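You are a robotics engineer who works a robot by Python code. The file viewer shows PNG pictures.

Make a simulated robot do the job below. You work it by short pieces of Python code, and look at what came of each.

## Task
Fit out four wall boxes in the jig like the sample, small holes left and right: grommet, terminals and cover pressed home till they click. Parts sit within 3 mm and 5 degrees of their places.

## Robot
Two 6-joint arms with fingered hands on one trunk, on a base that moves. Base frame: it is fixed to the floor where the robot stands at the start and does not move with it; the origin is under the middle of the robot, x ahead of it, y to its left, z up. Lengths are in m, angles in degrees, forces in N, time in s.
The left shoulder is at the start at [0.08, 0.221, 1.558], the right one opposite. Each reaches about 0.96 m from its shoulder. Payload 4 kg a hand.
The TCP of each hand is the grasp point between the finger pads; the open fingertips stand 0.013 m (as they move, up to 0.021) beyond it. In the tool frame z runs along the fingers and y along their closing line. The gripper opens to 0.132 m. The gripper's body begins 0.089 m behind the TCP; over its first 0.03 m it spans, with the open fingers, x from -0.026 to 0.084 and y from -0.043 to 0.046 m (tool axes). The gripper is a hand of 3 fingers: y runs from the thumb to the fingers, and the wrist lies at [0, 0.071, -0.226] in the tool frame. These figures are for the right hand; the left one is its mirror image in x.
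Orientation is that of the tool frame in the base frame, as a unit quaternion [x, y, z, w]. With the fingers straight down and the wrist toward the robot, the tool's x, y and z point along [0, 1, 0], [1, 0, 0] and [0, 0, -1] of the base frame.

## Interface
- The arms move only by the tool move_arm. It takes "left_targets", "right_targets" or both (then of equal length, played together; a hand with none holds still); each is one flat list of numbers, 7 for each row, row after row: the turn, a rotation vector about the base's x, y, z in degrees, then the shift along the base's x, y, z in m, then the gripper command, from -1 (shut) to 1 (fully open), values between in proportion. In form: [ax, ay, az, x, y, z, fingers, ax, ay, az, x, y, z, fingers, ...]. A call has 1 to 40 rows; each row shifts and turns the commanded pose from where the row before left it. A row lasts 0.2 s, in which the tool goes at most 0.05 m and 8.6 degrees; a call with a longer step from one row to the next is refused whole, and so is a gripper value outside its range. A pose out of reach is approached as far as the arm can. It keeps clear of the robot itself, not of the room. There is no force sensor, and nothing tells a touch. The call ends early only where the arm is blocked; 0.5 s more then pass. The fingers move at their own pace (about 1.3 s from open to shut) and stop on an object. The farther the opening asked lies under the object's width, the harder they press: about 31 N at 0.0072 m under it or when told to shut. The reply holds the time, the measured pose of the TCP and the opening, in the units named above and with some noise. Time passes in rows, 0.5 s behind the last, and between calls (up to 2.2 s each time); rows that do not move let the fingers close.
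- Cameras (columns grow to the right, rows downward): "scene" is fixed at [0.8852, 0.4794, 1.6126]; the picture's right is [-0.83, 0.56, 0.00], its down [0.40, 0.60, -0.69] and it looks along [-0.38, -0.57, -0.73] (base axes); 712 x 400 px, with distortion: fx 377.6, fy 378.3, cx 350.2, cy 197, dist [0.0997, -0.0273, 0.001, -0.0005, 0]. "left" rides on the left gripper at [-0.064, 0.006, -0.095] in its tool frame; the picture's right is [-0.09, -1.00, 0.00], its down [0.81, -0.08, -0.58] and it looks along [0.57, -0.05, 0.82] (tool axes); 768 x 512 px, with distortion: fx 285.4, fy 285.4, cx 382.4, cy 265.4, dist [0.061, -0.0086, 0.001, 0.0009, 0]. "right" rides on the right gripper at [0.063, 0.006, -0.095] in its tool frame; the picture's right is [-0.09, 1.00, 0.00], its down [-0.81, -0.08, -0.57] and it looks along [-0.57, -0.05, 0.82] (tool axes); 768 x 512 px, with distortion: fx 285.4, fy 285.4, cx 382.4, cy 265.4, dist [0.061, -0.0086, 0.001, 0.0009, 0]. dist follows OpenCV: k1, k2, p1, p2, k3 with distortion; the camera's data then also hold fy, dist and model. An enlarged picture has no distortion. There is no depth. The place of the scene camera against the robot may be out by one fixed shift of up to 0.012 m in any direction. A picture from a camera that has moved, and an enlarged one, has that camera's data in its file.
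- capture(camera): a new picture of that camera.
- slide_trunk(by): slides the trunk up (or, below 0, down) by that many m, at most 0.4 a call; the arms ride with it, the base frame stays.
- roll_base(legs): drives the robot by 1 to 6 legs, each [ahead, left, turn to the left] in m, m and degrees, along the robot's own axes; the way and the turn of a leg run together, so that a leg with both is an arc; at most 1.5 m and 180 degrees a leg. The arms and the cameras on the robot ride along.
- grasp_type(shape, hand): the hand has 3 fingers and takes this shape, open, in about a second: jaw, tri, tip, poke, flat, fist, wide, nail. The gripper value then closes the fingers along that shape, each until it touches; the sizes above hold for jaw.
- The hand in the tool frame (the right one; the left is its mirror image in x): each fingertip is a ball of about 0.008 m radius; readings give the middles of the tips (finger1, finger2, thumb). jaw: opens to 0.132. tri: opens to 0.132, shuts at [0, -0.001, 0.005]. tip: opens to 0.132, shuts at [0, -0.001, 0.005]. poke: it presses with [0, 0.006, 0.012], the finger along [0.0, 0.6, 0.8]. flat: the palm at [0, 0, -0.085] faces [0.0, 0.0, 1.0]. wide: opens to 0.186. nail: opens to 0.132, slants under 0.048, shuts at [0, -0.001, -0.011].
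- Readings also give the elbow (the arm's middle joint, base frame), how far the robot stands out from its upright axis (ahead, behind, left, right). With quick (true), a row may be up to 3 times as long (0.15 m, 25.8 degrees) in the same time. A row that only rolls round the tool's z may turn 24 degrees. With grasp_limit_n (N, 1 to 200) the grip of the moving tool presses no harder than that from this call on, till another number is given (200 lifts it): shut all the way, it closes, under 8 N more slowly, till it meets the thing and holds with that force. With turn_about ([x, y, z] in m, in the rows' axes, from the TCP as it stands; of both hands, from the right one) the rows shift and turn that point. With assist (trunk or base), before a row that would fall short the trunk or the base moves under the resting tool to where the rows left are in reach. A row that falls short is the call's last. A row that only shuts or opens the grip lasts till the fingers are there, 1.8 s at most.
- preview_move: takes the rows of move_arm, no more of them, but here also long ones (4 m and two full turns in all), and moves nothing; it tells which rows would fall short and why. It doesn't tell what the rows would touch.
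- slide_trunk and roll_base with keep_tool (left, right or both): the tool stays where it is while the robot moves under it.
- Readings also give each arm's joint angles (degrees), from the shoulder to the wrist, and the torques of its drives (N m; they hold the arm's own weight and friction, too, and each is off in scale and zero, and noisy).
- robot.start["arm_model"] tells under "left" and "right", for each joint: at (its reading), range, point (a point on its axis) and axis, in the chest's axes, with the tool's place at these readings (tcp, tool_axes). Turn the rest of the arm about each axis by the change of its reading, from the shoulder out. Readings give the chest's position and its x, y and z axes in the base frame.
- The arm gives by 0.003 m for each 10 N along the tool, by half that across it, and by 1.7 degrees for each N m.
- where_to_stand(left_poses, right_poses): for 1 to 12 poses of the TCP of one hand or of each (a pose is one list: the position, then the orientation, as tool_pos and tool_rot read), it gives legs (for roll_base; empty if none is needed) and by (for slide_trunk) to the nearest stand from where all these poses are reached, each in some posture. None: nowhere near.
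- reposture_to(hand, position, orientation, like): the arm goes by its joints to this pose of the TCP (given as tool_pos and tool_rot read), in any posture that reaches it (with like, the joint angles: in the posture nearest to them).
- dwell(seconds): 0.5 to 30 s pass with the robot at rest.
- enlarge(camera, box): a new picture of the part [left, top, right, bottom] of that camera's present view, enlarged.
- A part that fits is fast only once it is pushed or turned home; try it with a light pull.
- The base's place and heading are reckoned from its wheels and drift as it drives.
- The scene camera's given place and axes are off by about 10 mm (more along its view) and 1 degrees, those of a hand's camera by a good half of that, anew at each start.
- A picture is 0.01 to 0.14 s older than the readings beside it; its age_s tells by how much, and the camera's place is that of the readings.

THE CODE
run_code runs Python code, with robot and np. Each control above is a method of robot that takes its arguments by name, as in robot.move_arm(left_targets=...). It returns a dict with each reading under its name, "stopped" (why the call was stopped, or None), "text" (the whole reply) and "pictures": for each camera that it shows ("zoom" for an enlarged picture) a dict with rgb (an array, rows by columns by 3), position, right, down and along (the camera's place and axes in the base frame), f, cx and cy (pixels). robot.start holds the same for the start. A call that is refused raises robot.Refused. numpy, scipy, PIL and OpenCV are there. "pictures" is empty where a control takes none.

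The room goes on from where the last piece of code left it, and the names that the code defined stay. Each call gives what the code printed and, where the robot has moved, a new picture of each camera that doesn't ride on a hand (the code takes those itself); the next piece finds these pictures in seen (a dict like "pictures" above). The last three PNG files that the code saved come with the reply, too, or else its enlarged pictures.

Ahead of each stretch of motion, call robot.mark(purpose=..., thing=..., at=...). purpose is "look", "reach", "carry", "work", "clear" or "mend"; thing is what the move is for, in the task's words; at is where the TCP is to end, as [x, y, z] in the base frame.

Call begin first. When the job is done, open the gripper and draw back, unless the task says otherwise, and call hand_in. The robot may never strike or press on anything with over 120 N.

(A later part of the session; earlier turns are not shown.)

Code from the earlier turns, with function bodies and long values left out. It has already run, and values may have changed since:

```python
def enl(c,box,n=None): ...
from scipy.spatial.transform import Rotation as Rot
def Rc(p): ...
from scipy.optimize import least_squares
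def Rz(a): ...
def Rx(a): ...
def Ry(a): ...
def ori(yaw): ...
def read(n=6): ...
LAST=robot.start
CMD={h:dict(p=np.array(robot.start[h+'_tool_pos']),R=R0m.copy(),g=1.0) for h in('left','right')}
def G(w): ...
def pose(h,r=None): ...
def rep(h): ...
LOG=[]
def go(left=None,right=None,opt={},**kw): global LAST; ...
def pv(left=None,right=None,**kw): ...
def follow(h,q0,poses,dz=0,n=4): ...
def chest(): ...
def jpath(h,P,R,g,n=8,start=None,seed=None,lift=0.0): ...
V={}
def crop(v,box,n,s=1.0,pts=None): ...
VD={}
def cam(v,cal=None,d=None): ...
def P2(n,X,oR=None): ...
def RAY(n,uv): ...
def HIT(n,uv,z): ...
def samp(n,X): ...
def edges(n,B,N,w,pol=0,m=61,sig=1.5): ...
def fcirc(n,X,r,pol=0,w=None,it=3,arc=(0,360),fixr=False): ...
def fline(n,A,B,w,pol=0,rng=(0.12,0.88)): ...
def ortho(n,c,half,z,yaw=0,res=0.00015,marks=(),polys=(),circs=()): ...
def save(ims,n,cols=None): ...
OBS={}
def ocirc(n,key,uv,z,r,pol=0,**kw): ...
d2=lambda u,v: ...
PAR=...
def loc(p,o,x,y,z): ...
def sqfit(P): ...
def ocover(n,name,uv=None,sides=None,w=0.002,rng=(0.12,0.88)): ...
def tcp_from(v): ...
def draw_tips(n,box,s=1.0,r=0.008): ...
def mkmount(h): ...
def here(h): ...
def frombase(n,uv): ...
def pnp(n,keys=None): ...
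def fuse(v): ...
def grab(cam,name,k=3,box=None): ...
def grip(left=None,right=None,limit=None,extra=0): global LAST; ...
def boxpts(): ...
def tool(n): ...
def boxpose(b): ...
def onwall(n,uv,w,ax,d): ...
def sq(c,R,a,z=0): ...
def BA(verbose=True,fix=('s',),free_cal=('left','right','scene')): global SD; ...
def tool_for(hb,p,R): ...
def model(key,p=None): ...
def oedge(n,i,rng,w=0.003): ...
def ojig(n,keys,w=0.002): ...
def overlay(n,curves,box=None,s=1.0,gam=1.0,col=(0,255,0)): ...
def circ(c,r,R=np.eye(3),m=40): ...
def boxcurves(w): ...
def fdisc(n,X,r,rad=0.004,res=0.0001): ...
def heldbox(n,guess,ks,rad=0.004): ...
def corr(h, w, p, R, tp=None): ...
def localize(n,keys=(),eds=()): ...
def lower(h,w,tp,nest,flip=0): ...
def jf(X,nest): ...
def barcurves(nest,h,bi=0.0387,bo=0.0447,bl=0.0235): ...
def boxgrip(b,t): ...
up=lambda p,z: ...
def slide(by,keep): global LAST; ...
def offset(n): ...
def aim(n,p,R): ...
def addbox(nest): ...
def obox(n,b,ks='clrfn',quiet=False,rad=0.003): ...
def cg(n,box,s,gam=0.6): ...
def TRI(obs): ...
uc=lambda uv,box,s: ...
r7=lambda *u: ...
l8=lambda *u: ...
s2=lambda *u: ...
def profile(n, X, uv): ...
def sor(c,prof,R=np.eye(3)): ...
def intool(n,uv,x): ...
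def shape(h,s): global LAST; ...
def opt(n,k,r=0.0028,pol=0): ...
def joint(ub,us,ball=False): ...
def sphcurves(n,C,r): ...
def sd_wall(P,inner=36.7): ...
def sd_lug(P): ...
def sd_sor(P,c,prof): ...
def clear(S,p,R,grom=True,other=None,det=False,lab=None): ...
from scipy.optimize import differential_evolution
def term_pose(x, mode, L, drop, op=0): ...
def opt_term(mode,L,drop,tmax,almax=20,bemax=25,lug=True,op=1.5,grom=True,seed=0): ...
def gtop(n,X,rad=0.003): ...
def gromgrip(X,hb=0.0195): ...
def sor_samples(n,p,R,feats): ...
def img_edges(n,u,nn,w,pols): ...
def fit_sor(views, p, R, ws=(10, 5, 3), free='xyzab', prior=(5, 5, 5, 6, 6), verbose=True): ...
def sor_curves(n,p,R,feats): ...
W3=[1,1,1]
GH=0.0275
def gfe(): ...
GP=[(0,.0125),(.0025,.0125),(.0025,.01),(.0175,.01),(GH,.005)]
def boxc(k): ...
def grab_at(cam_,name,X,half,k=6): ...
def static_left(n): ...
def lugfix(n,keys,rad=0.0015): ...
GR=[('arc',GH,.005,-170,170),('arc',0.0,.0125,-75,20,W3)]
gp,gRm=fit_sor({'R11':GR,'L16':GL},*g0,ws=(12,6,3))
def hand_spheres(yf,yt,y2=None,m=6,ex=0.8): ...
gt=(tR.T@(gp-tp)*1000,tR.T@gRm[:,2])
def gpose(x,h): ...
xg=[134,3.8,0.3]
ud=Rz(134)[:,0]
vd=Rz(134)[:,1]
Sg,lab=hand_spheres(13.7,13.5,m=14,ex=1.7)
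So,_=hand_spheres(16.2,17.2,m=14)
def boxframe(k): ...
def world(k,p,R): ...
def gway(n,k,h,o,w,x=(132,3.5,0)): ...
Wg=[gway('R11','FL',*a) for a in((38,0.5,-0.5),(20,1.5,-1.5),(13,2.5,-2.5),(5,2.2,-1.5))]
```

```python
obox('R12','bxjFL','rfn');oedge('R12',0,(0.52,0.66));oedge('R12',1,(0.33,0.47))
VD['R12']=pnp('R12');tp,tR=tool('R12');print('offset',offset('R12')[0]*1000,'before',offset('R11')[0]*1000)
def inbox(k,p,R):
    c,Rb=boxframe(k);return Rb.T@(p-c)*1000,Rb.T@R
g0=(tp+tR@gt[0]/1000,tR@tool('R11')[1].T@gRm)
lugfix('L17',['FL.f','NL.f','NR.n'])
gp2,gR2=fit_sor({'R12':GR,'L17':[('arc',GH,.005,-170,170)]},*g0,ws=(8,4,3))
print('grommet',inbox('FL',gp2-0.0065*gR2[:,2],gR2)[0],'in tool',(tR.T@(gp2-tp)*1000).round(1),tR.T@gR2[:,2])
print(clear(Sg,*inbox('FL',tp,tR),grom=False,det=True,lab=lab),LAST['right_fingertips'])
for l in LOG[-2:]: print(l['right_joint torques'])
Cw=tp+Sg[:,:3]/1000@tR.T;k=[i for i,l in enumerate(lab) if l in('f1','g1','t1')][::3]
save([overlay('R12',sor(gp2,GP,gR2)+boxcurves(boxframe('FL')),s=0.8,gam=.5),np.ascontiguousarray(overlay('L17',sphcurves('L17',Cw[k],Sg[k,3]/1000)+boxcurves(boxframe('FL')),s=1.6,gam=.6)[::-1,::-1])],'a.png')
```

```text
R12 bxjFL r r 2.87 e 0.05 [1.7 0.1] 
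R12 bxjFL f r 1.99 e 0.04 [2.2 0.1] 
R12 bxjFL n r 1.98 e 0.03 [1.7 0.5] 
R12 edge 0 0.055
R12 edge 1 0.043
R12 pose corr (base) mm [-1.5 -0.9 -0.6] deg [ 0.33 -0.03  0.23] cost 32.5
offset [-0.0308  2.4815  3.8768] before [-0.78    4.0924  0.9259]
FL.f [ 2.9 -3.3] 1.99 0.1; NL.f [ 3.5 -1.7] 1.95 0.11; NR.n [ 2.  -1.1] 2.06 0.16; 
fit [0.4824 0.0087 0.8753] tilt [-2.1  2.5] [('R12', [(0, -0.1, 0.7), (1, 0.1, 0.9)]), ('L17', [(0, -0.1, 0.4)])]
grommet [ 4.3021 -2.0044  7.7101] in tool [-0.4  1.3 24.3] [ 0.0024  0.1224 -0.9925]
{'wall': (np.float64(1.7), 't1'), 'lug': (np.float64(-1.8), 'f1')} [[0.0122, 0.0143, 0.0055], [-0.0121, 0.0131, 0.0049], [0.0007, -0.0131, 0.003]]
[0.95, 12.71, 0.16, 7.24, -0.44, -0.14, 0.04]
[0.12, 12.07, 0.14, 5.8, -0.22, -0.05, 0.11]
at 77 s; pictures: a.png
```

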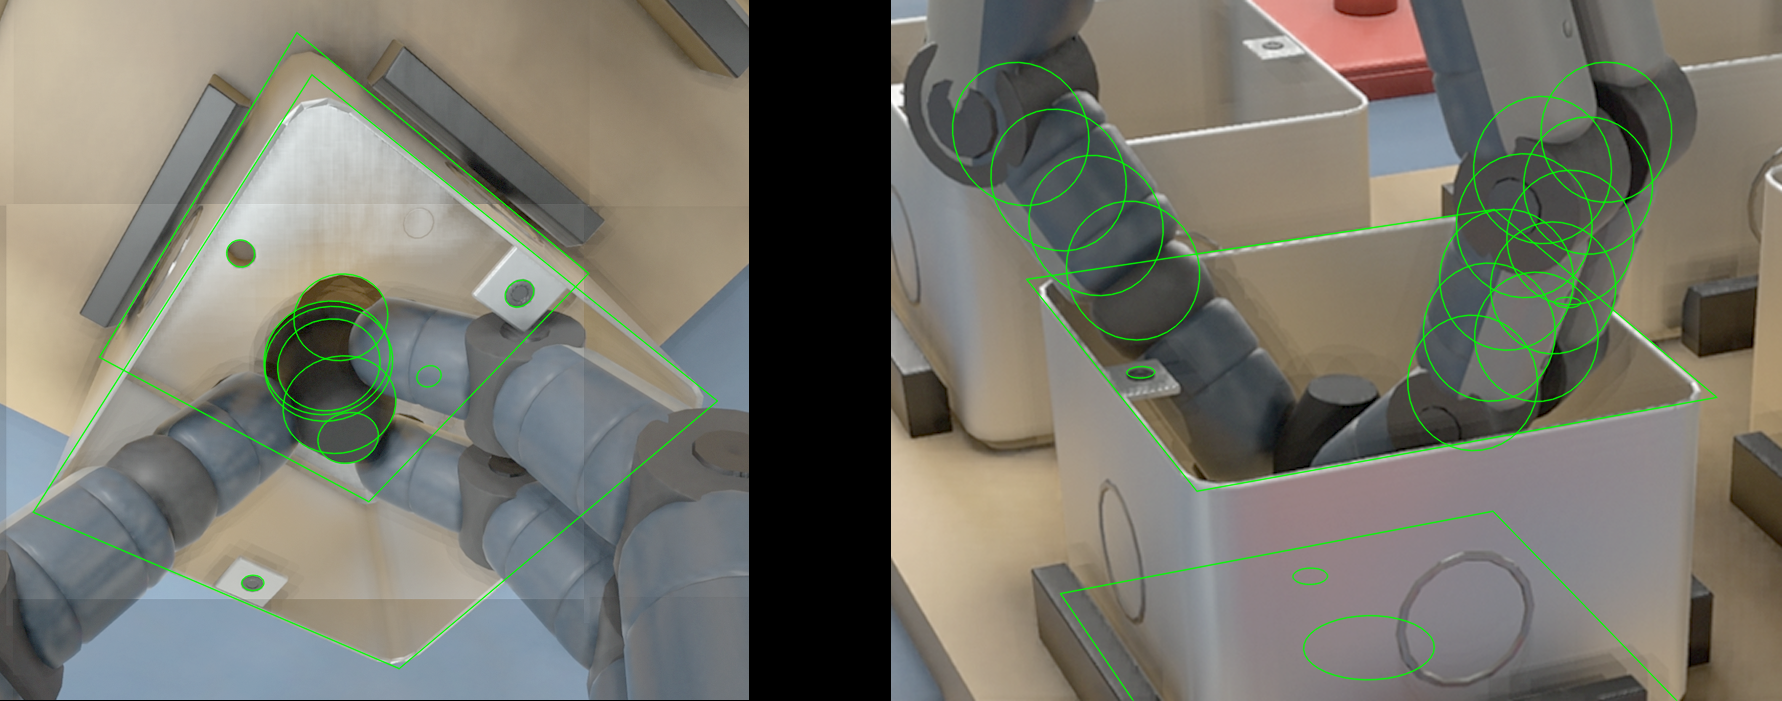

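```python
def bar_obs(n,nest,k,side,rng=(0.1,0.9)):
    pass
for keys in (['bxjFL.r','bxjFL.f','bxjFL.n'],['edge.0','edge.1']):
    d=pnp('R12',keys);VD['R12']=d;tp,tR=tool('R12');print(offset('R12')[0]*1000)
VD['R12']=pnp('R12',['bxjFL.r','bxjFL.f','bxjFL.n']);tp,tR=tool('R12')
print(clear(Sg,*inbox('FL',tp,tR),grom=False,det=True,lab=lab))
pb,Rb=inbox('FL',tp,tR);Pb=pb+Sg[:,:3]@Rb.T
for f_ in 'fgt':
    k=[i for i,l in enumerate(lab) if l[0]==f_];d=sd_wall(Pb[k])-Sg[k,3];print(f_,d.min().round(1),Pb[k][d.argmin()].round(1),(sd_lug(Pb[k])-Sg[k,3]).min().round(1))
print([intool('R12',uc(u,(200,100),0.65),x) for u,x in(((762,349),0.0197),((928,447),0.0206),((465,478),0.),((266,560),0.0077))])
za=enl('right',[420,170,620,303],'za.png');zb=enl('scene',[345,180,410,245],'zb.png')
save(overlay('R12',barcurves('FL',0.012)+[model('edge.0'),model('edge.1')],box=np.array([300,100,1900,900]),s=0.8,gam=.6),'a.png')
```

```text
R12 pose corr (base) mm [-1.3 -0.2 -0.7] deg [0.02 0.02 0.16] cost 2.6
[0.0905 2.5756 3.506 ]
R12 pose corr (base) mm [-1.2  0.7 -0.7] deg [-0.04 -0.03  0.1 ] cost 1.3
[0.3404 3.3523 3.5552]
R12 pose corr (base) mm [-1.3 -0.2 -0.7] deg [0.02 0.02 0.16] cost 2.6
{'wall': (np.float64(1.7), 't1'), 'lug': (np.float64(-1.6), 'f1')}
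f 4.4 [-23.7  10.1  51.2] -1.6
g 1.9 [-5.9 26.2 51.4] 20.9
t 1.7 [ 27.3 -28.3  56.5] 9.4
[array([19.7, 31. , -9.9]), array([ 20.6,  43.2, -40.8]), array([  0. , -24.1, -13.2]), array([  7.7, -47. , -38.6])]
at 77 s; pictures: za.png, zb.png, a.png
```

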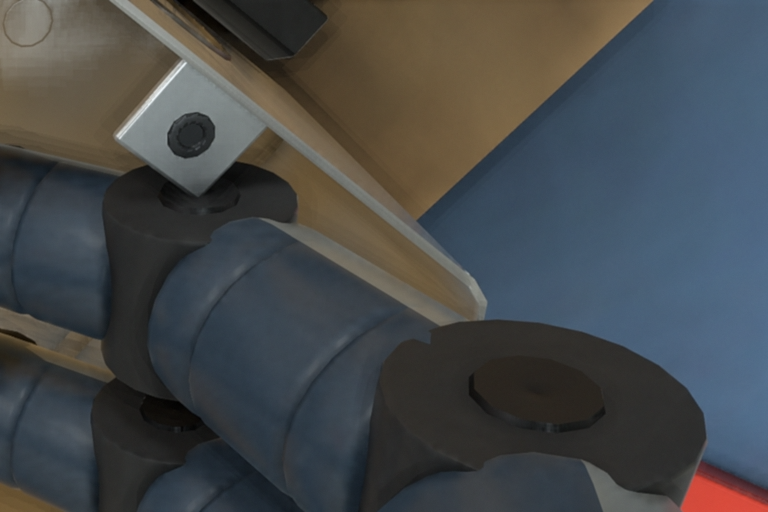

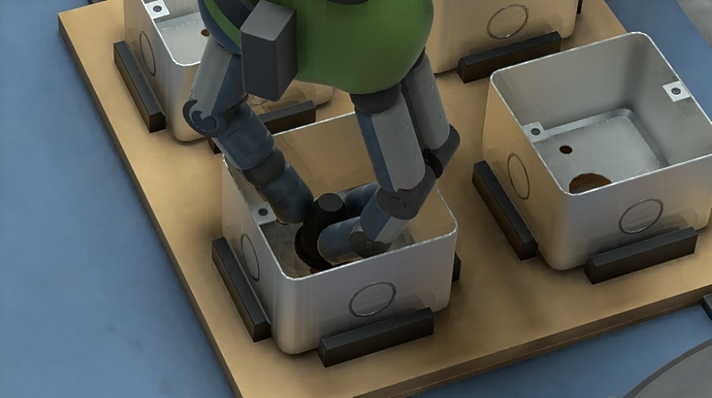

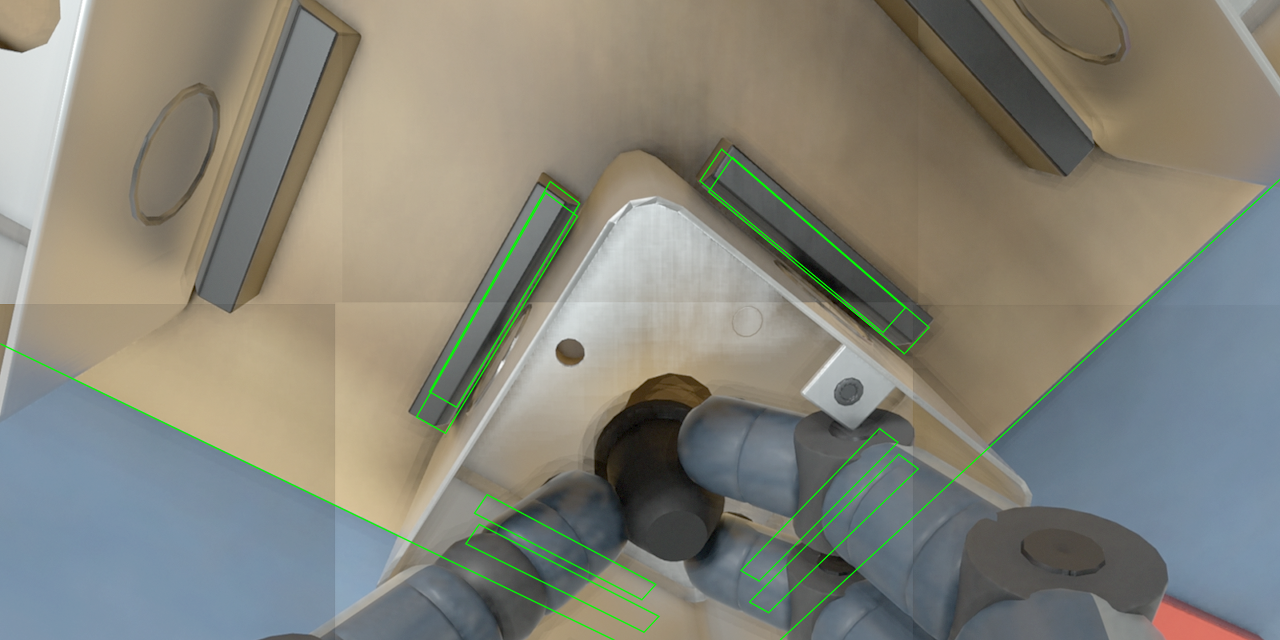

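```python
gp2,gR2=fit_sor({'R12':GR,'L17':[('arc',GH,.005,-170,170)]},gp2,gR2,ws=(5,3))
gt=(tR.T@(gp2-tp)*1000,tR.T@gR2[:,2]);stem=gt[0]-6.5*gt[1];print(gt,stem,inbox('FL',tp+tR@stem/1000,tR)[0])
Sa=np.vstack([Sg,So])
for h in(3,5,7,9,11,13):
    def f(x):
        p,R=gpose(x,h);P=p+Sg[:,:3]@R.T;return -(sd_wall(P)-Sg[:,3]).min()
    r=differential_evolution(f,[(125,145),(0,14),(-3,3)],seed=0,popsize=10,maxiter=40,polish=False)
    print(h,round(-r.fun,1),r.x.round(1),clear(Sg,*gpose(r.x,h),grom=False,det=True,lab=lab),clear(So,*gpose(r.x,h),grom=False,det=True,lab=lab))
```

```text
fit [0.4824 0.0087 0.8753] tilt [-2.1  2.6] [('R12', [(0, -0.0, 0.7), (1, 0.1, 1.0)]), ('L17', [(0, -0.1, 0.4)])]
(array([-0.2153,  1.3824, 23.9501]), array([ 0.0056,  0.1197, -0.9928])) [-0.252   0.6041 30.4033] [ 4.2658 -2.0805  7.6823]
3 0.3 [135.    5.4   0.3] {'wall': (np.float64(0.3), 't1'), 'lug': (np.float64(-3.2), 'f1')} {'wall': (np.float64(-1.2), 't1'), 'lug': (np.float64(-2.1), 'f1')}
5 1.0 [134.9   5.9   0.3] {'wall': (np.float64(1.0), 'g1'), 'lug': (np.float64(-3.6), 'f1')} {'wall': (np.float64(-0.5), 't1'), 'lug': (np.float64(-2.8), 'f1')}
7 1.7 [135.    6.4   0.3] {'wall': (np.float64(1.7), 'f1'), 'lug': (np.float64(-3.8), 'f1')} {'wall': (np.float64(0.2), 't1'), 'lug': (np.float64(-3.0), 'f1')}
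9 2.4 [135.    7.1   0.3] {'wall': (np.float64(2.4), 't1'), 'lug': (np.float64(-3.2), 'f1')} {'wall': (np.float64(0.8), 't1'), 'lug': (np.float64(-2.8), 'f0')}
11 3.3 [135.    7.5   0.3] {'wall': (np.float64(3.3), 't1'), 'lug': (np.float64(-1.9), 'f1')} {'wall': (np.float64(1.7), 't1'), 'lug': (np.float64(-2.8), 'f0')}
13 4.4 [135.    7.6   0.3] {'wall': (np.float64(4.4), 'g1'), 'lug': (np.float64(-1.4), 'f0')} {'wall': (np.float64(2.8), 't1'), 'lug': (np.float64(-2.3), 'f0')}
at 77 s; pictures: none, as the robot has not moved
```

```python
for k in [k for k in OBS if k[0]=='R12']: OBS.pop(k)
PAR['bxjFL.x']+=0.0002;PAR['bxjFL.y']+=0.0008
p,R=gway('R11','FL',6.5,0,0,(135,6.5,0.3))
go(None,[(p,R,None,0.002)],smooth=False)
def boxrel(n,k,ks,eds=()):
    # pose of view n against box k (and against the jig edges, to see a shift of the box)
    obox(n,'bxj'+k,ks,quiet=True);keys=[kk for m,kk in OBS if m==n and kk.startswith('bxj'+k)]
    VD[n]=pnp(n,keys);print('offset',(offset(n)[0]*1000).round(1))
    for kk in keys: OBS.pop((n,kk))
grab('right','R13',3);boxrel('R13','FL','rfn');tp,tR=tool('R13')
g0=(tp+tR@gt[0]/1000,tR@tool('R12')[1].T@gR2)
gp3,gR3=fit_sor({'R13':GR},*g0,ws=(8,4,3),prior=(1,1,.5,4,4))
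print('stem',inbox('FL',gp3-0.0065*gR3[:,2],gR3)[0],'in tool',(tR.T@(gp3-tp)*1000).round(1),tR.T@gR3[:,2],clear(Sg,*inbox('FL',tp,tR),grom=False,det=True,lab=lab),LAST['right_joint torques'])
save(overlay('R13',sor(gp3,GP,gR3)+boxcurves(boxframe('FL'))+[model('edge.0'),model('edge.1')],box=np.array([300,100,1900,1200]),s=0.8,gam=.55),'a.png')
```

```text
right t 77.9 pos [0.4816 0.0079 0.8993] err mm [-0.3  3.3  2.5] rot err [-0.31 -0.55  0.06] open 0.0136 q [-35.4, 13.5, 0.0, 71.2, -33.7, -88.1, -83.2] chest z 1.5567
R13 pose corr (base) mm [-1.6  0.9 -0.4] deg [-0.01 -0.41 -0.  ] cost 15.0
offset [-0.4  3.2  1.9]
fit [0.4801 0.0111 0.875 ] tilt [-1.6  1.1] [('R13', [(0, -0.0, 1.0), (1, 0.1, 0.5)])]
stem [ 1.3841 -0.9354  7.3977] in tool [-0.3  1.1 23.9] [ 0.0078  0.1333 -0.991 ] {'wall': (np.float64(1.6), 't1'), 'lug': (np.float64(-4.1), 'f1')} [1.77, 11.24, -0.33, 5.64, -0.31, 0.13, -0.02]
at 78 s; pictures: scene, a.png
```

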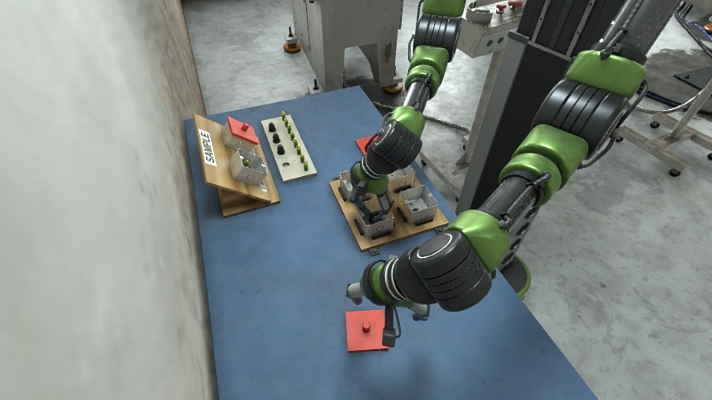

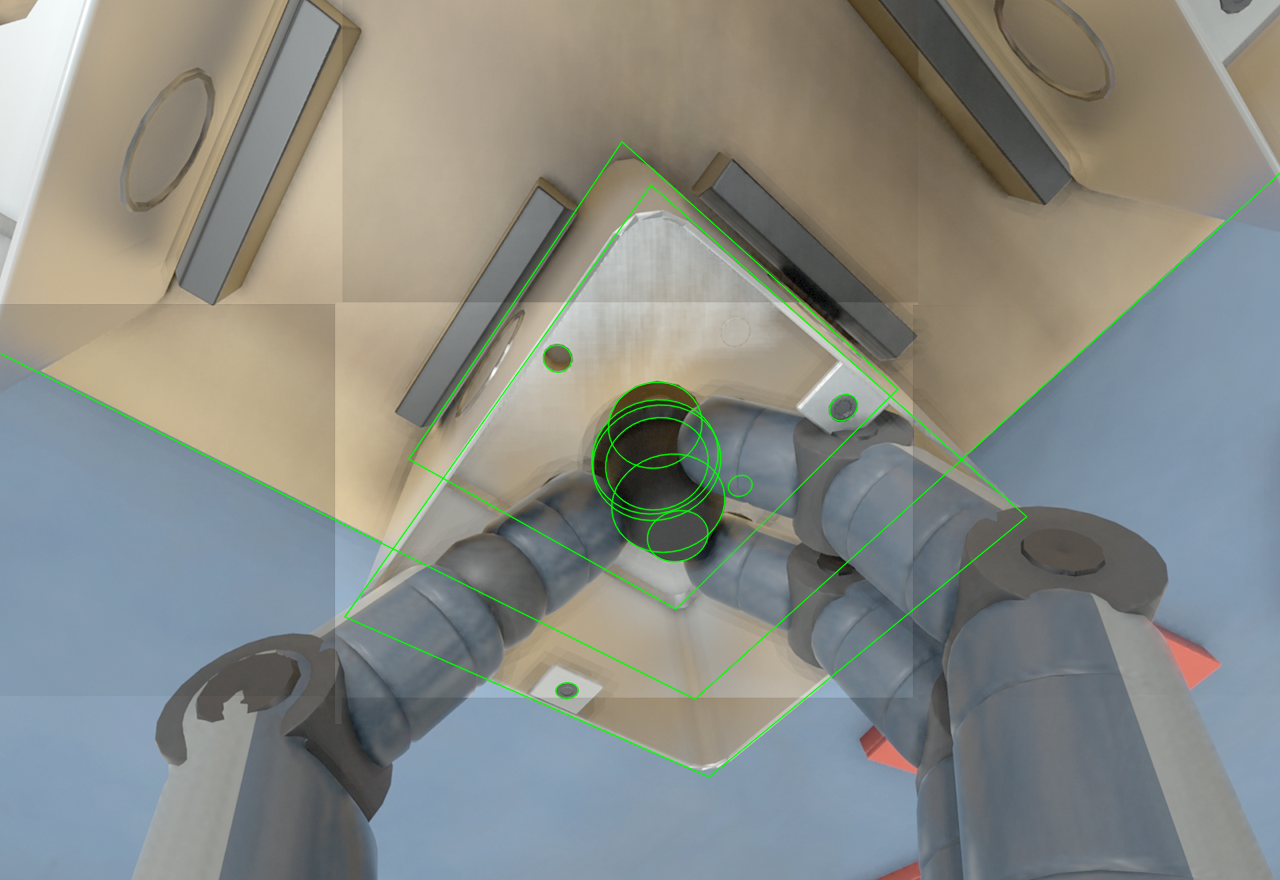

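```python
p,R=gway('R11','FL',5.5,-1.0,0.3,(135,7.5,0.3))
go(None,[(p,R,None,0.002)],smooth=False)
grab('right','R14',3,[200,90,600,400]);boxrel('R14','FL','rfn');tp,tR=tool('R14')
gp3,gR3=fit_sor({'R14':GR},tp+tR@gt[0]/1000,tR@tool('R13')[1].T@gR3,ws=(8,4,3),prior=(1,1,.5,4,4))
st=inbox('FL',gp3-0.0065*gR3[:,2],gR3)[0];print('stem',st,clear(Sg,*inbox('FL',tp,tR),grom=False,det=True,lab=lab))
if np.hypot(*st[:2])<1.3:
    robot.mark(purpose='clear',thing='grommet',at=p.tolist())
    grip(None,G(0.0185))
    grab('right','R15',3,[200,90,600,400]);save(cg('R15',[0,0,9999,9999],1,0.55),'a.png')
```

```text
right t 78.4 pos [0.4804 0.008  0.8994] err mm [-1.1  3.1  3.6] rot err [-0.29 -0.34 -0.02] open 0.0136 q [-35.0, 13.4, 0.0, 71.5, -32.7, -88.0, -83.7] chest z 1.5567
R14 pose corr (base) mm [-0.5  1.1  0. ] deg [ 0.02 -0.04 -0.14] cost 2.4
offset [-0.3  3.5  3.2]
fit [0.479  0.0123 0.8755] tilt [-0.2 -0.3] [('R14', [(0, 0.0, 0.8), (1, 0.0, 1.4)])]
stem [-0.1365  0.0923  7.8342] {'wall': (np.float64(1.4), 't1'), 'lug': (np.float64(-3.8), 'f1')}
right t 79.6 pos [0.4804 0.008  0.8994] err mm [-1.1  3.1  3.6] rot err [-0.43 -0.26 -0.01] open 0.0157 q [-34.9, 13.4, 0.0, 71.4, -32.6, -87.9, -83.8] chest z 1.5567
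[[0.0118, 0.015, 0.0052], [-0.0121, 0.014, 0.0051], [0.0, -0.0133, 0.002]]
at 80 s; pictures: scene, a.png
```

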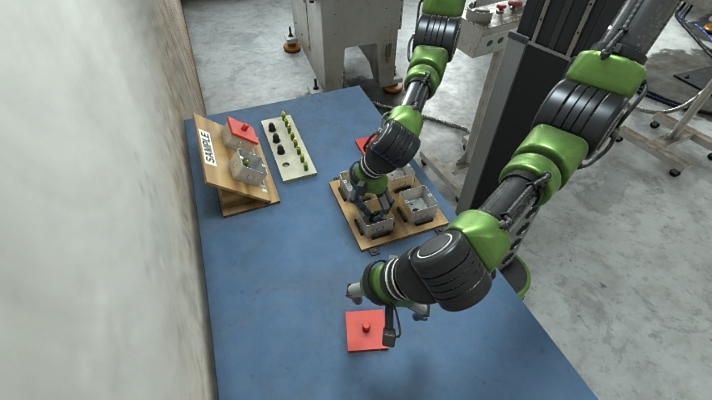

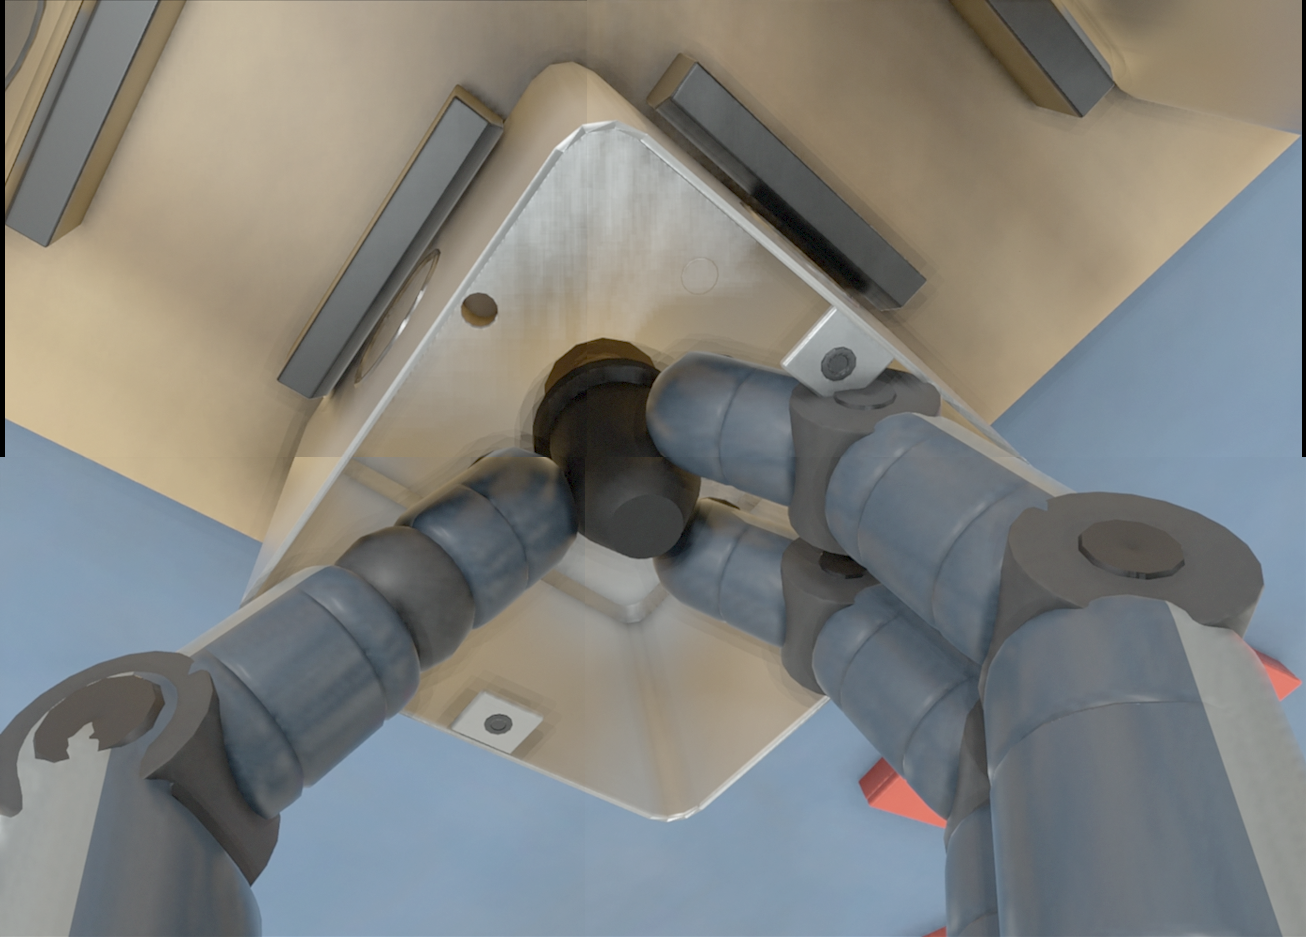

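```python
c=CMD['right']
go(None,[(c['p']+[0,0,0.002],None,G(0.023),0.002)],smooth=False);print(LAST['right_fingertips'])
grab('right','R15',3,[200,90,600,400]);save(cg('R15',[0,0,9999,9999],1,0.55),'a.png')
```

```text
right t 80.5 pos [0.4822 0.0086 0.9004] err mm [0.7 3.7 2.6] rot err [-0.44 -0.25 -0.12] open 0.0233 q [-34.9, 13.4, 0.0, 71.8, -32.7, -88.2, -83.9] chest z 1.5567
[[0.012, 0.0142, 0.0037], [-0.0113, 0.0138, 0.0033], [0.0003, -0.0134, 0.0013]]
at 81 s; pictures: scene, a.png
```

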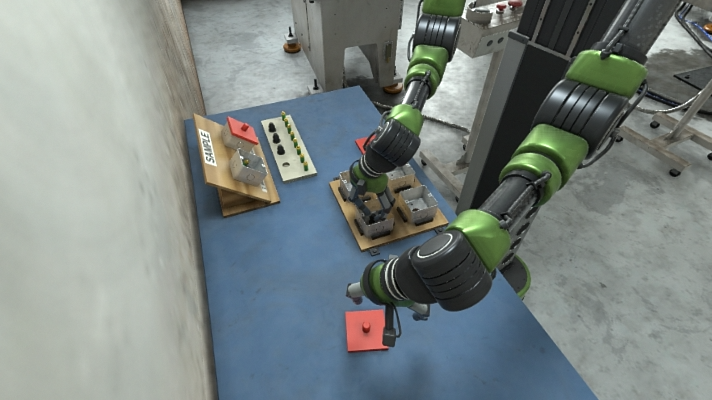

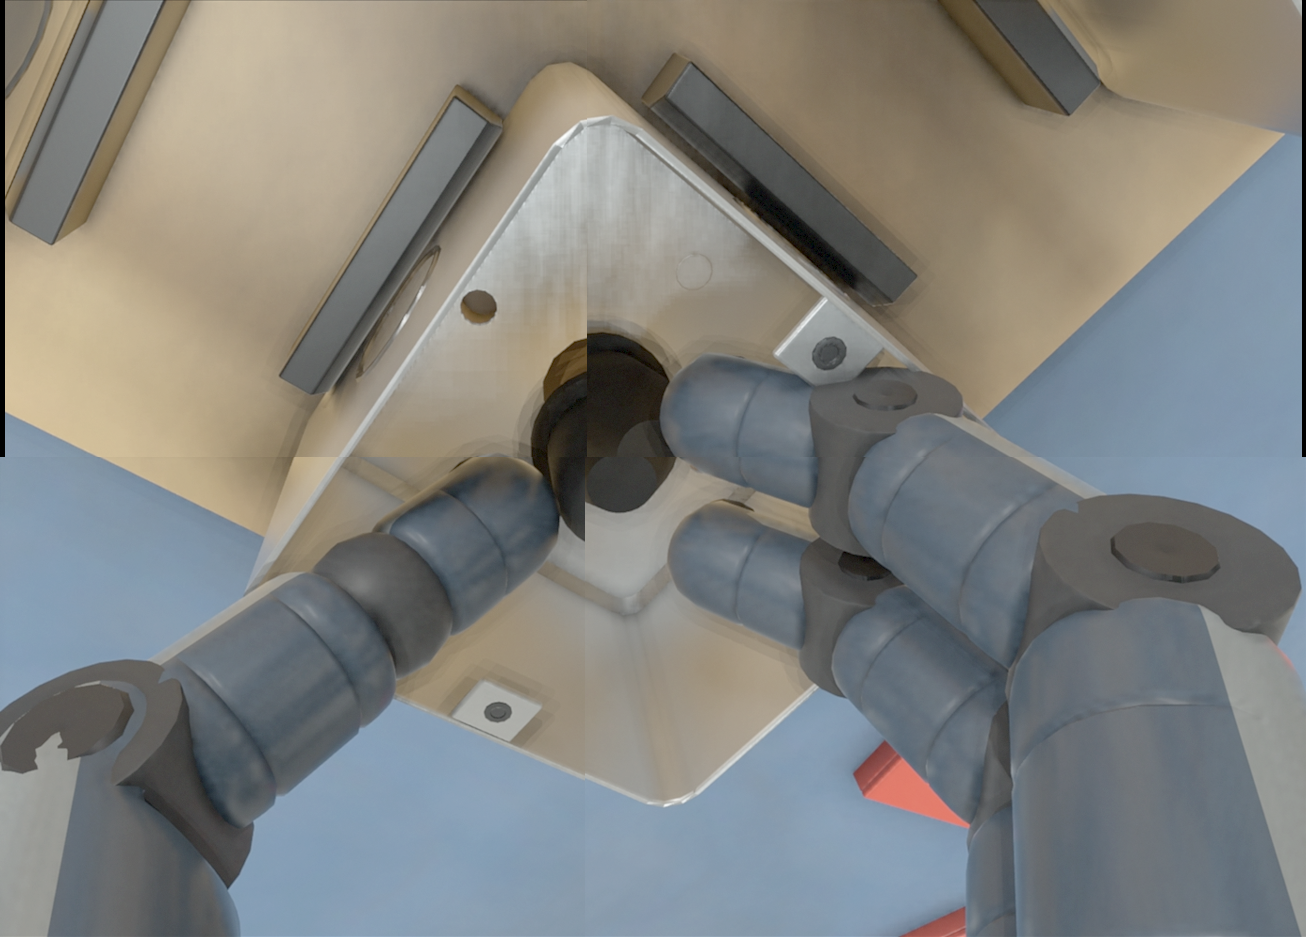

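```python
grab('right','R15',3,[200,90,600,400]);save(cg('R15',[0,0,9999,9999],1,0.55),'a.png')
zb=enl('scene',[345,180,410,245],'zb.png')
grab_at('left','L17',boxc('FL')+[0,0,0.05],38);static_left('L17');save(np.ascontiguousarray(cg('L17',[0,0,9999,9999],1.3,0.6)[::-1,::-1]),'l.png')
```

```text
at 81 s; pictures: a.png, zb.png, l.png
```

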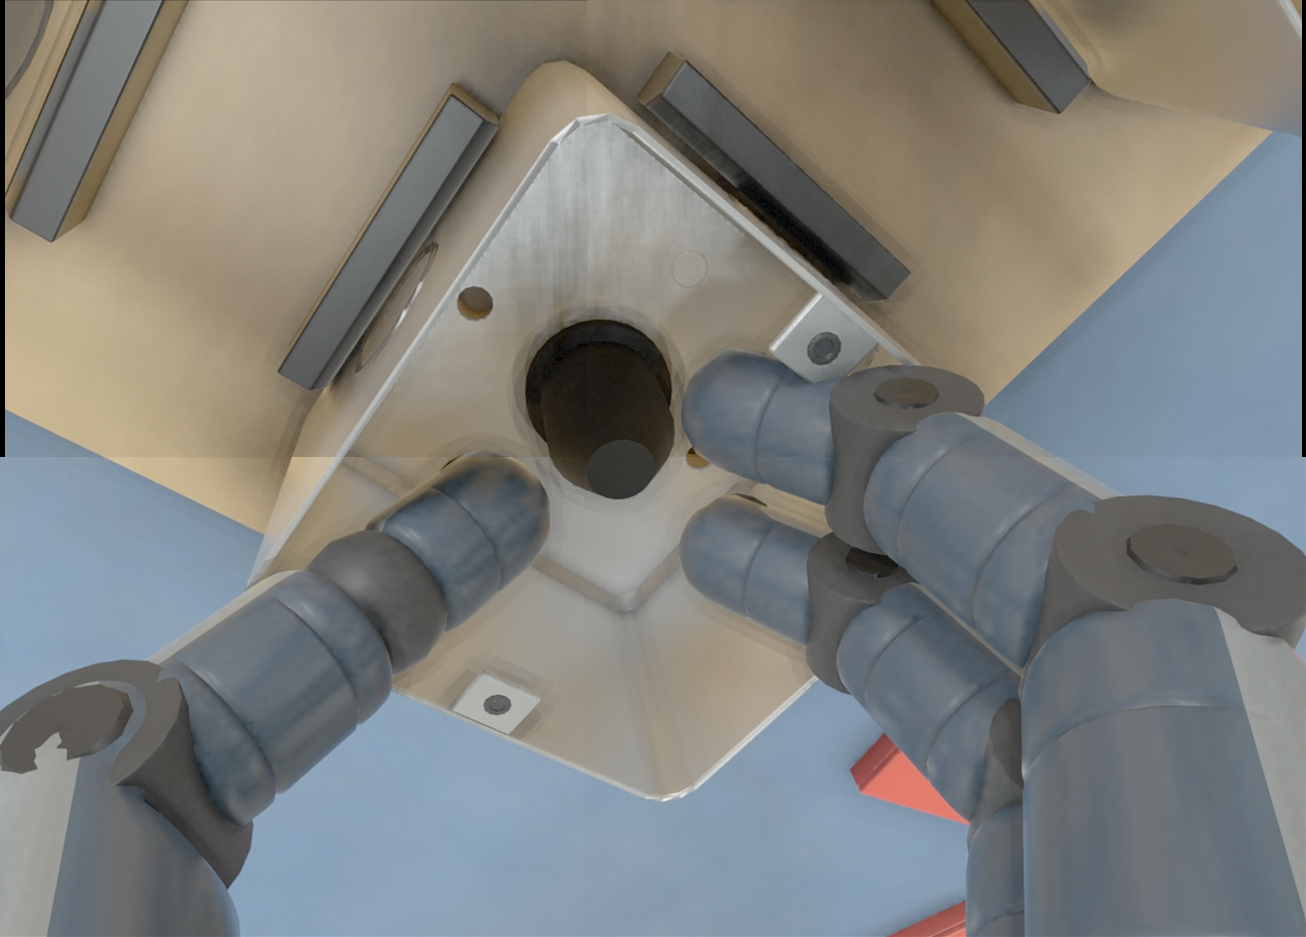

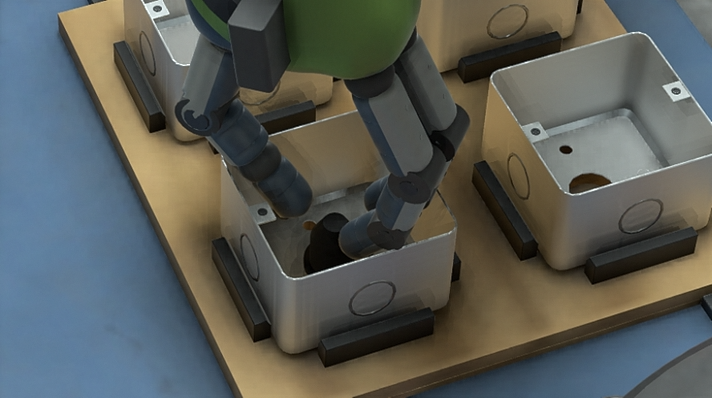

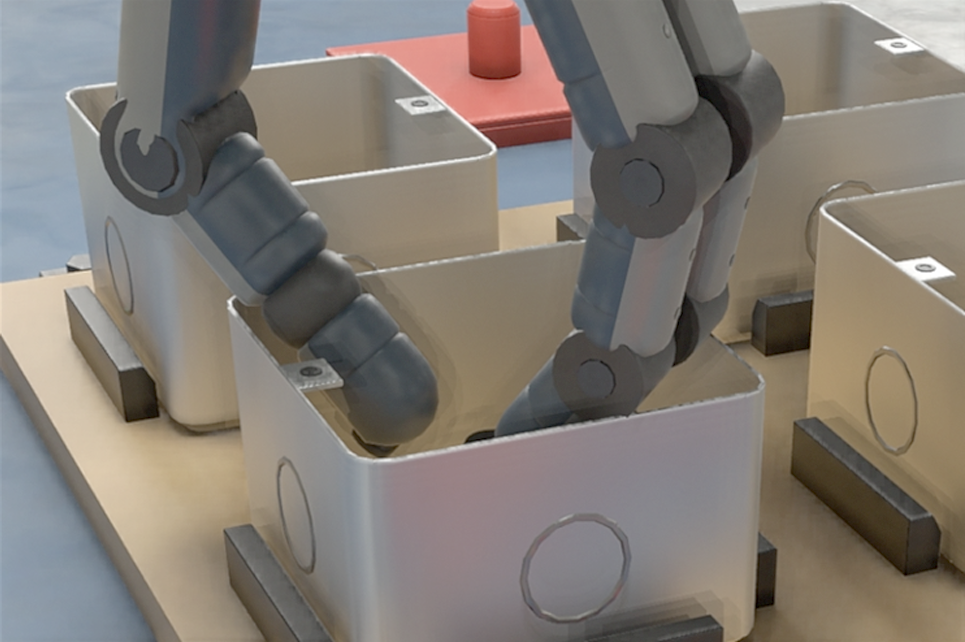

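```python
V['R15']['position']=V['R15']['position']+[0,0,0.004]
def pnp(n,keys=None,sr=0.25,st=3,quiet=False):
    keys=keys or [k for m,k in OBS if m==n]
    def f(d):
        oR=cam(V[n],None,d/1000);r=[]
        for k in keys:
            u=P2(n,model(k),oR);o=OBS[(n,k)]
            if u.ndim==1:r.append(u-o)
            else:
                t=u[1]-u[0];t/=np.linalg.norm(t);r.append((o-u[0])@np.array([t[1],-t[0]]))
        return np.r_[np.concatenate(r)/0.4,d[:3]/np.radians(sr)/1000,d[3:]/st]
    s=least_squares(f,np.zeros(6));R=Rc(V[n])
    if not quiet: print(n,'pose corr (base) mm',(R@s.x[3:]).round(1),'deg',np.degrees(R@s.x[:3]/1000).round(2),'cost',round(2*s.cost,1))
    return s.x/1000
def boxrel(n,k,ks,rad=0.004):
    obox(n,'bxj'+k,ks,quiet=True,rad=rad);keys=[kk for m,kk in OBS if m==n and kk.startswith('bxj'+k)]
    VD[n]=pnp(n,keys);print('offset',(offset(n)[0]*1000).round(1))
    for kk in keys: OBS.pop((n,kk))
VD.pop('R15',None);boxrel('R15','FL','rfn')
GRf=[('arc',GH,.005,-170,170),('arc',0.0,.0125,-75,75,W3),('arc',.0175,.01,105,125,W3),('arc',.0175,.01,-125,-100,W3)]
def gheight(n,k,feats=GRf,z0=0.002):
    p,R=fit_sor({n:feats},boxc(k)+[0,0,z0],np.eye(3),ws=(16,8,4),free='z');print('height if centred %.1f'%((p[2]-boxc(k)[2])*1000))
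    p,R=fit_sor({n:feats},p,R,ws=(6,3),prior=(.3,.3,3,3,3));print('in box',inbox(k,p,R)[0].round(1));return p,R
gp4,gR4=gheight('R15','FL')
save(overlay('R15',sor(gp4,GP,gR4)+boxcurves(boxframe('FL')),s=1.3,gam=.5),'a.png')
```

```text
R15 pose corr (base) mm [-1.   0.8 -1.9] deg [-0.02  0.18 -0.26] cost 2.3
offset [-0.4  3.7  5.2]
fit [0.4792 0.0122 0.8634] tilt [0. 0.] [('R15', [(0, 0.0, 0.8), (1, -1.1, 0.8), (2, 0.8, 0.1), (3, -0.4, 0.2)])]
height if centred 2.3
fit [0.4788 0.0122 0.8636] tilt [0.5 0.1] [('R15', [(0, -0.0, 0.5), (1, 0.1, 0.3), (2, -0.0, 0.2), (3, 0.2, 0.3)])]
in box [-0.3 -0.1  2.5]
at 81 s; pictures: a.png
```

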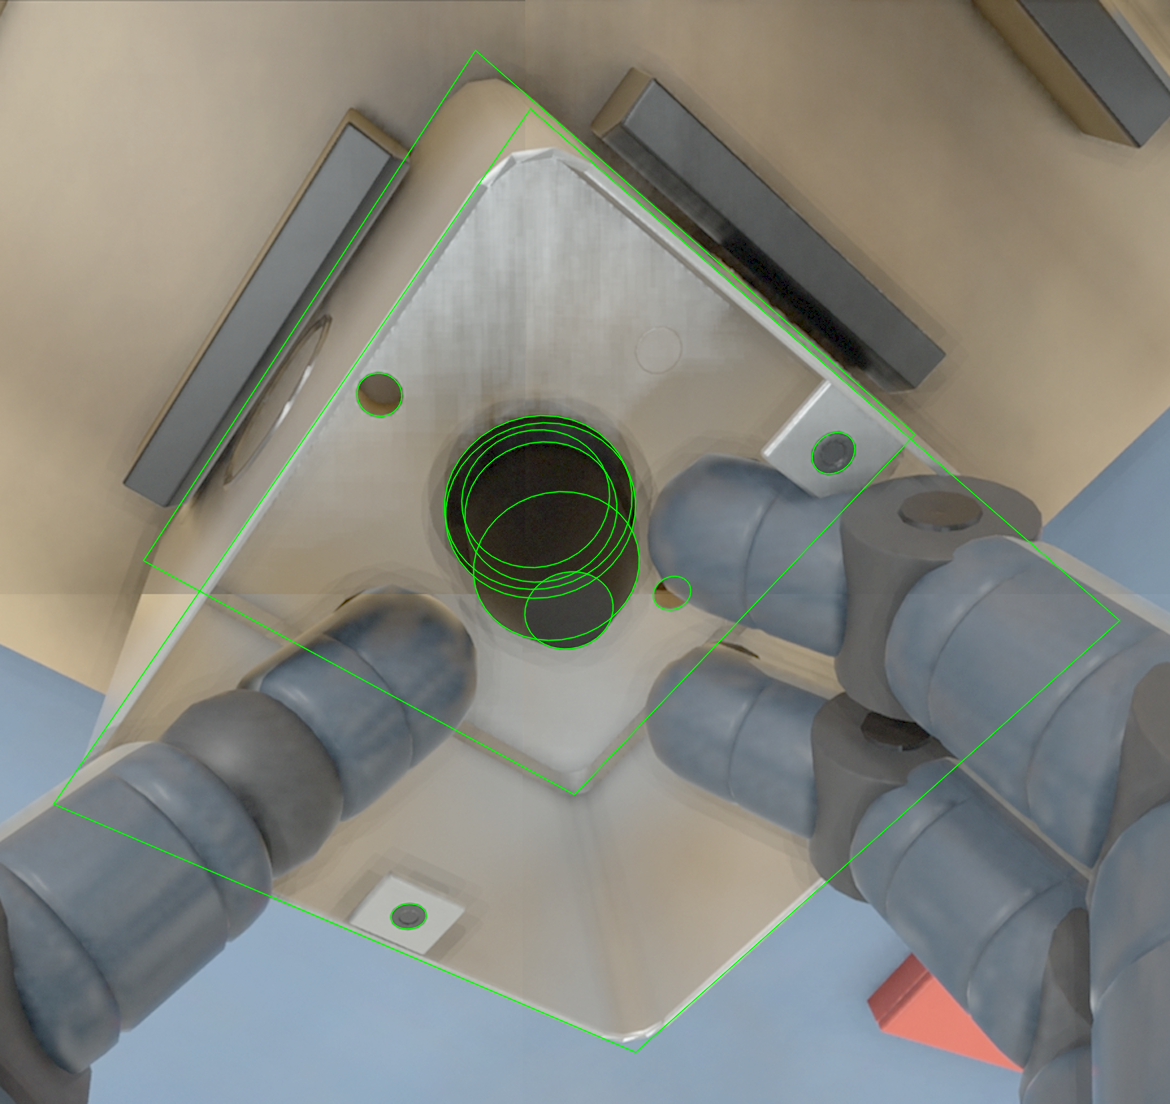

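```python
Ss,labs=hand_spheres(9.5,10.3,m=14,ex=1.5)
def ppose(t,hb,phi=135,cy=4.0):
    R=ori(phi)@Rx(-t);return np.array([0,0,hb])-R@np.array([0,cy,4.6]),R
for hb in(33,30,27,24,21):
    print(hb,[(t,round(clear(Ss,*ppose(t,hb),grom=False,det=True,lab=labs)['wall'][0]-1.4,1)) for t in(-12,-9,-6,-3,0)])
```

```text
33 [(-12, np.float64(-3.6)), (-9, np.float64(-2.2)), (-6, np.float64(-1.0)), (-3, np.float64(0.3)), (0, np.float64(1.4))]
30 [(-12, np.float64(-5.0)), (-9, np.float64(-3.5)), (-6, np.float64(-2.1)), (-3, np.float64(-0.7)), (0, np.float64(0.4))]
27 [(-12, np.float64(-6.3)), (-9, np.float64(-4.8)), (-6, np.float64(-3.3)), (-3, np.float64(-1.8)), (0, np.float64(-0.5))]
24 [(-12, np.float64(-7.6)), (-9, np.float64(-6.1)), (-6, np.float64(-4.4)), (-3, np.float64(-2.9)), (0, np.float64(-1.4))]
21 [(-12, np.float64(-8.9)), (-9, np.float64(-7.4)), (-6, np.float64(-5.5)), (-3, np.float64(-4.0)), (0, np.float64(-2.4))]
at 81 s; pictures: none, as the robot has not moved
```

```python
for hb in(33,30,27,24,21):
    print(hb,[(t,)+(lambda d:(round(d[0]-1.4,1),d[1]))(clear(Ss,*ppose(t,hb),grom=False,det=True,lab=labs)['wall']) for t in(-2,0,2,4,6)])
```

```text
33 [(-2, np.float64(0.6), 'g1'), (0, np.float64(1.4), 'g1'), (2, np.float64(2.1), 'f1'), (4, np.float64(2.8), 'g1'), (6, np.float64(1.7), 't1')]
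30 [(-2, np.float64(-0.4), 'g1'), (0, np.float64(0.4), 'g1'), (2, np.float64(1.3), 'f1'), (4, np.float64(1.2), 't1'), (6, np.float64(-0.1), 't1')]
27 [(-2, np.float64(-1.3), 'g1'), (0, np.float64(-0.5), 'g1'), (2, np.float64(0.4), 'f1'), (4, np.float64(-0.6), 't1'), (6, np.float64(-1.9), 't1')]
24 [(-2, np.float64(-2.4), 'g1'), (0, np.float64(-1.4), 'f1'), (2, np.float64(-0.9), 't1'), (4, np.float64(-2.3), 't1'), (6, np.float64(-4.0), 't1')]
21 [(-2, np.float64(-3.4), 'g1'), (0, np.float64(-2.4), 'g1'), (2, np.float64(-2.6), 't1'), (4, np.float64(-4.2), 't1'), (6, np.float64(-6.1), 't1')]
at 81 s; pictures: none, as the robot has not moved
```

```python
def rows_go(h,segs,opt={}):
    # segs: (p,R,g,nrows), played evenly, no smoothing
    global LAST
    rows=[];c=CMD[h]
    for p,R,g,n in segs:
        p=c['p'] if p is None else np.array(p,float);R=c['R'] if R is None else R;g=c['g'] if g is None else g
        rv=np.degrees(Rot.from_matrix(R@c['R'].T).as_rotvec())/n
        rows+=(list(rv)+list((p-c['p'])/n)+[g])*n;c=dict(p=p,R=R,g=g)
    LAST=robot.move_arm(**{h+'_targets':[float(x) for x in rows]},**opt);CMD[h]=c;LOG.append({k:v for k,v in LAST.items() if k!='pictures'})
    if LAST['stopped']: print('STOPPED',LAST['stopped'],LAST['text'])
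    rep(h);print('   tips',LAST[h+'_fingertips'],'tq',LAST[h+'_joint torques'])
pw_=lambda n,k,t,hb:aim(n,*world(k,*ppose(t,hb)))
pa,Ra=pw_('R11','FL',2.5,36);pb_,_=pw_('R11','FL',2.5,23)
robot.mark(purpose='work',thing='grommet',at=pb_.tolist())
rows_go('right',[(pa,Ra,-1.0,4),(pb_,Ra,-1.0,5)],opt={'grasp_limit_n':200})
grab('right','R16',3,[200,90,600,400]);boxrel('R16','FL','rfn');tp,tR=tool('R16');print('ball height',inbox('FL',tp+tR@[0,0.004,0.0046],tR)[0])
gp4,gR4=gheight('R16','FL',[('arc',GH,.005,-170,170),('arc',0.0,.0125,-75,20,W3)],0.001)
save(overlay('R16',sor(gp4,GP,gR4)+boxcurves(boxframe('FL')),s=1.2,gam=.5),'a.png')
```

```text
right t 83.5 pos [0.4805 0.0093 0.8985] err mm [-1.6  4.8 10.9] rot err [0.35 0.08 0.31] open 0.0001 q [-37.0, 14.0, 0.0, 69.8, -36.7, -88.3, -81.5] chest z 1.5557
   tips [[0.0125, 0.0099, 0.0047], [-0.0118, 0.0047, 0.0045], [0.0004, -0.0058, 0.0038]] tq [1.41, 5.9, 0.05, 0.66, 0.61, 1.28, 0.65]
R16 pose corr (base) mm [0.4 0.3 0.6] deg [ 0.12  0.13 -0.3 ] cost 2.2
offset [-0.5  4.1 11.4]
ball height [ 0.2539  0.1164 33.5407]
fit [0.4792 0.0122 0.8627] tilt [0. 0.] [('R16', [(0, 0.2, 1.5), (1, -0.7, 0.5)])]
height if centred 1.6
fit [0.479  0.0123 0.8626] tilt [ 0.5 -0.1] [('R16', [(0, 0.1, 1.2), (1, 0.0, 0.5)])]
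in box [-0.2  0.   1.5]
at 84 s; pictures: scene, a.png
```

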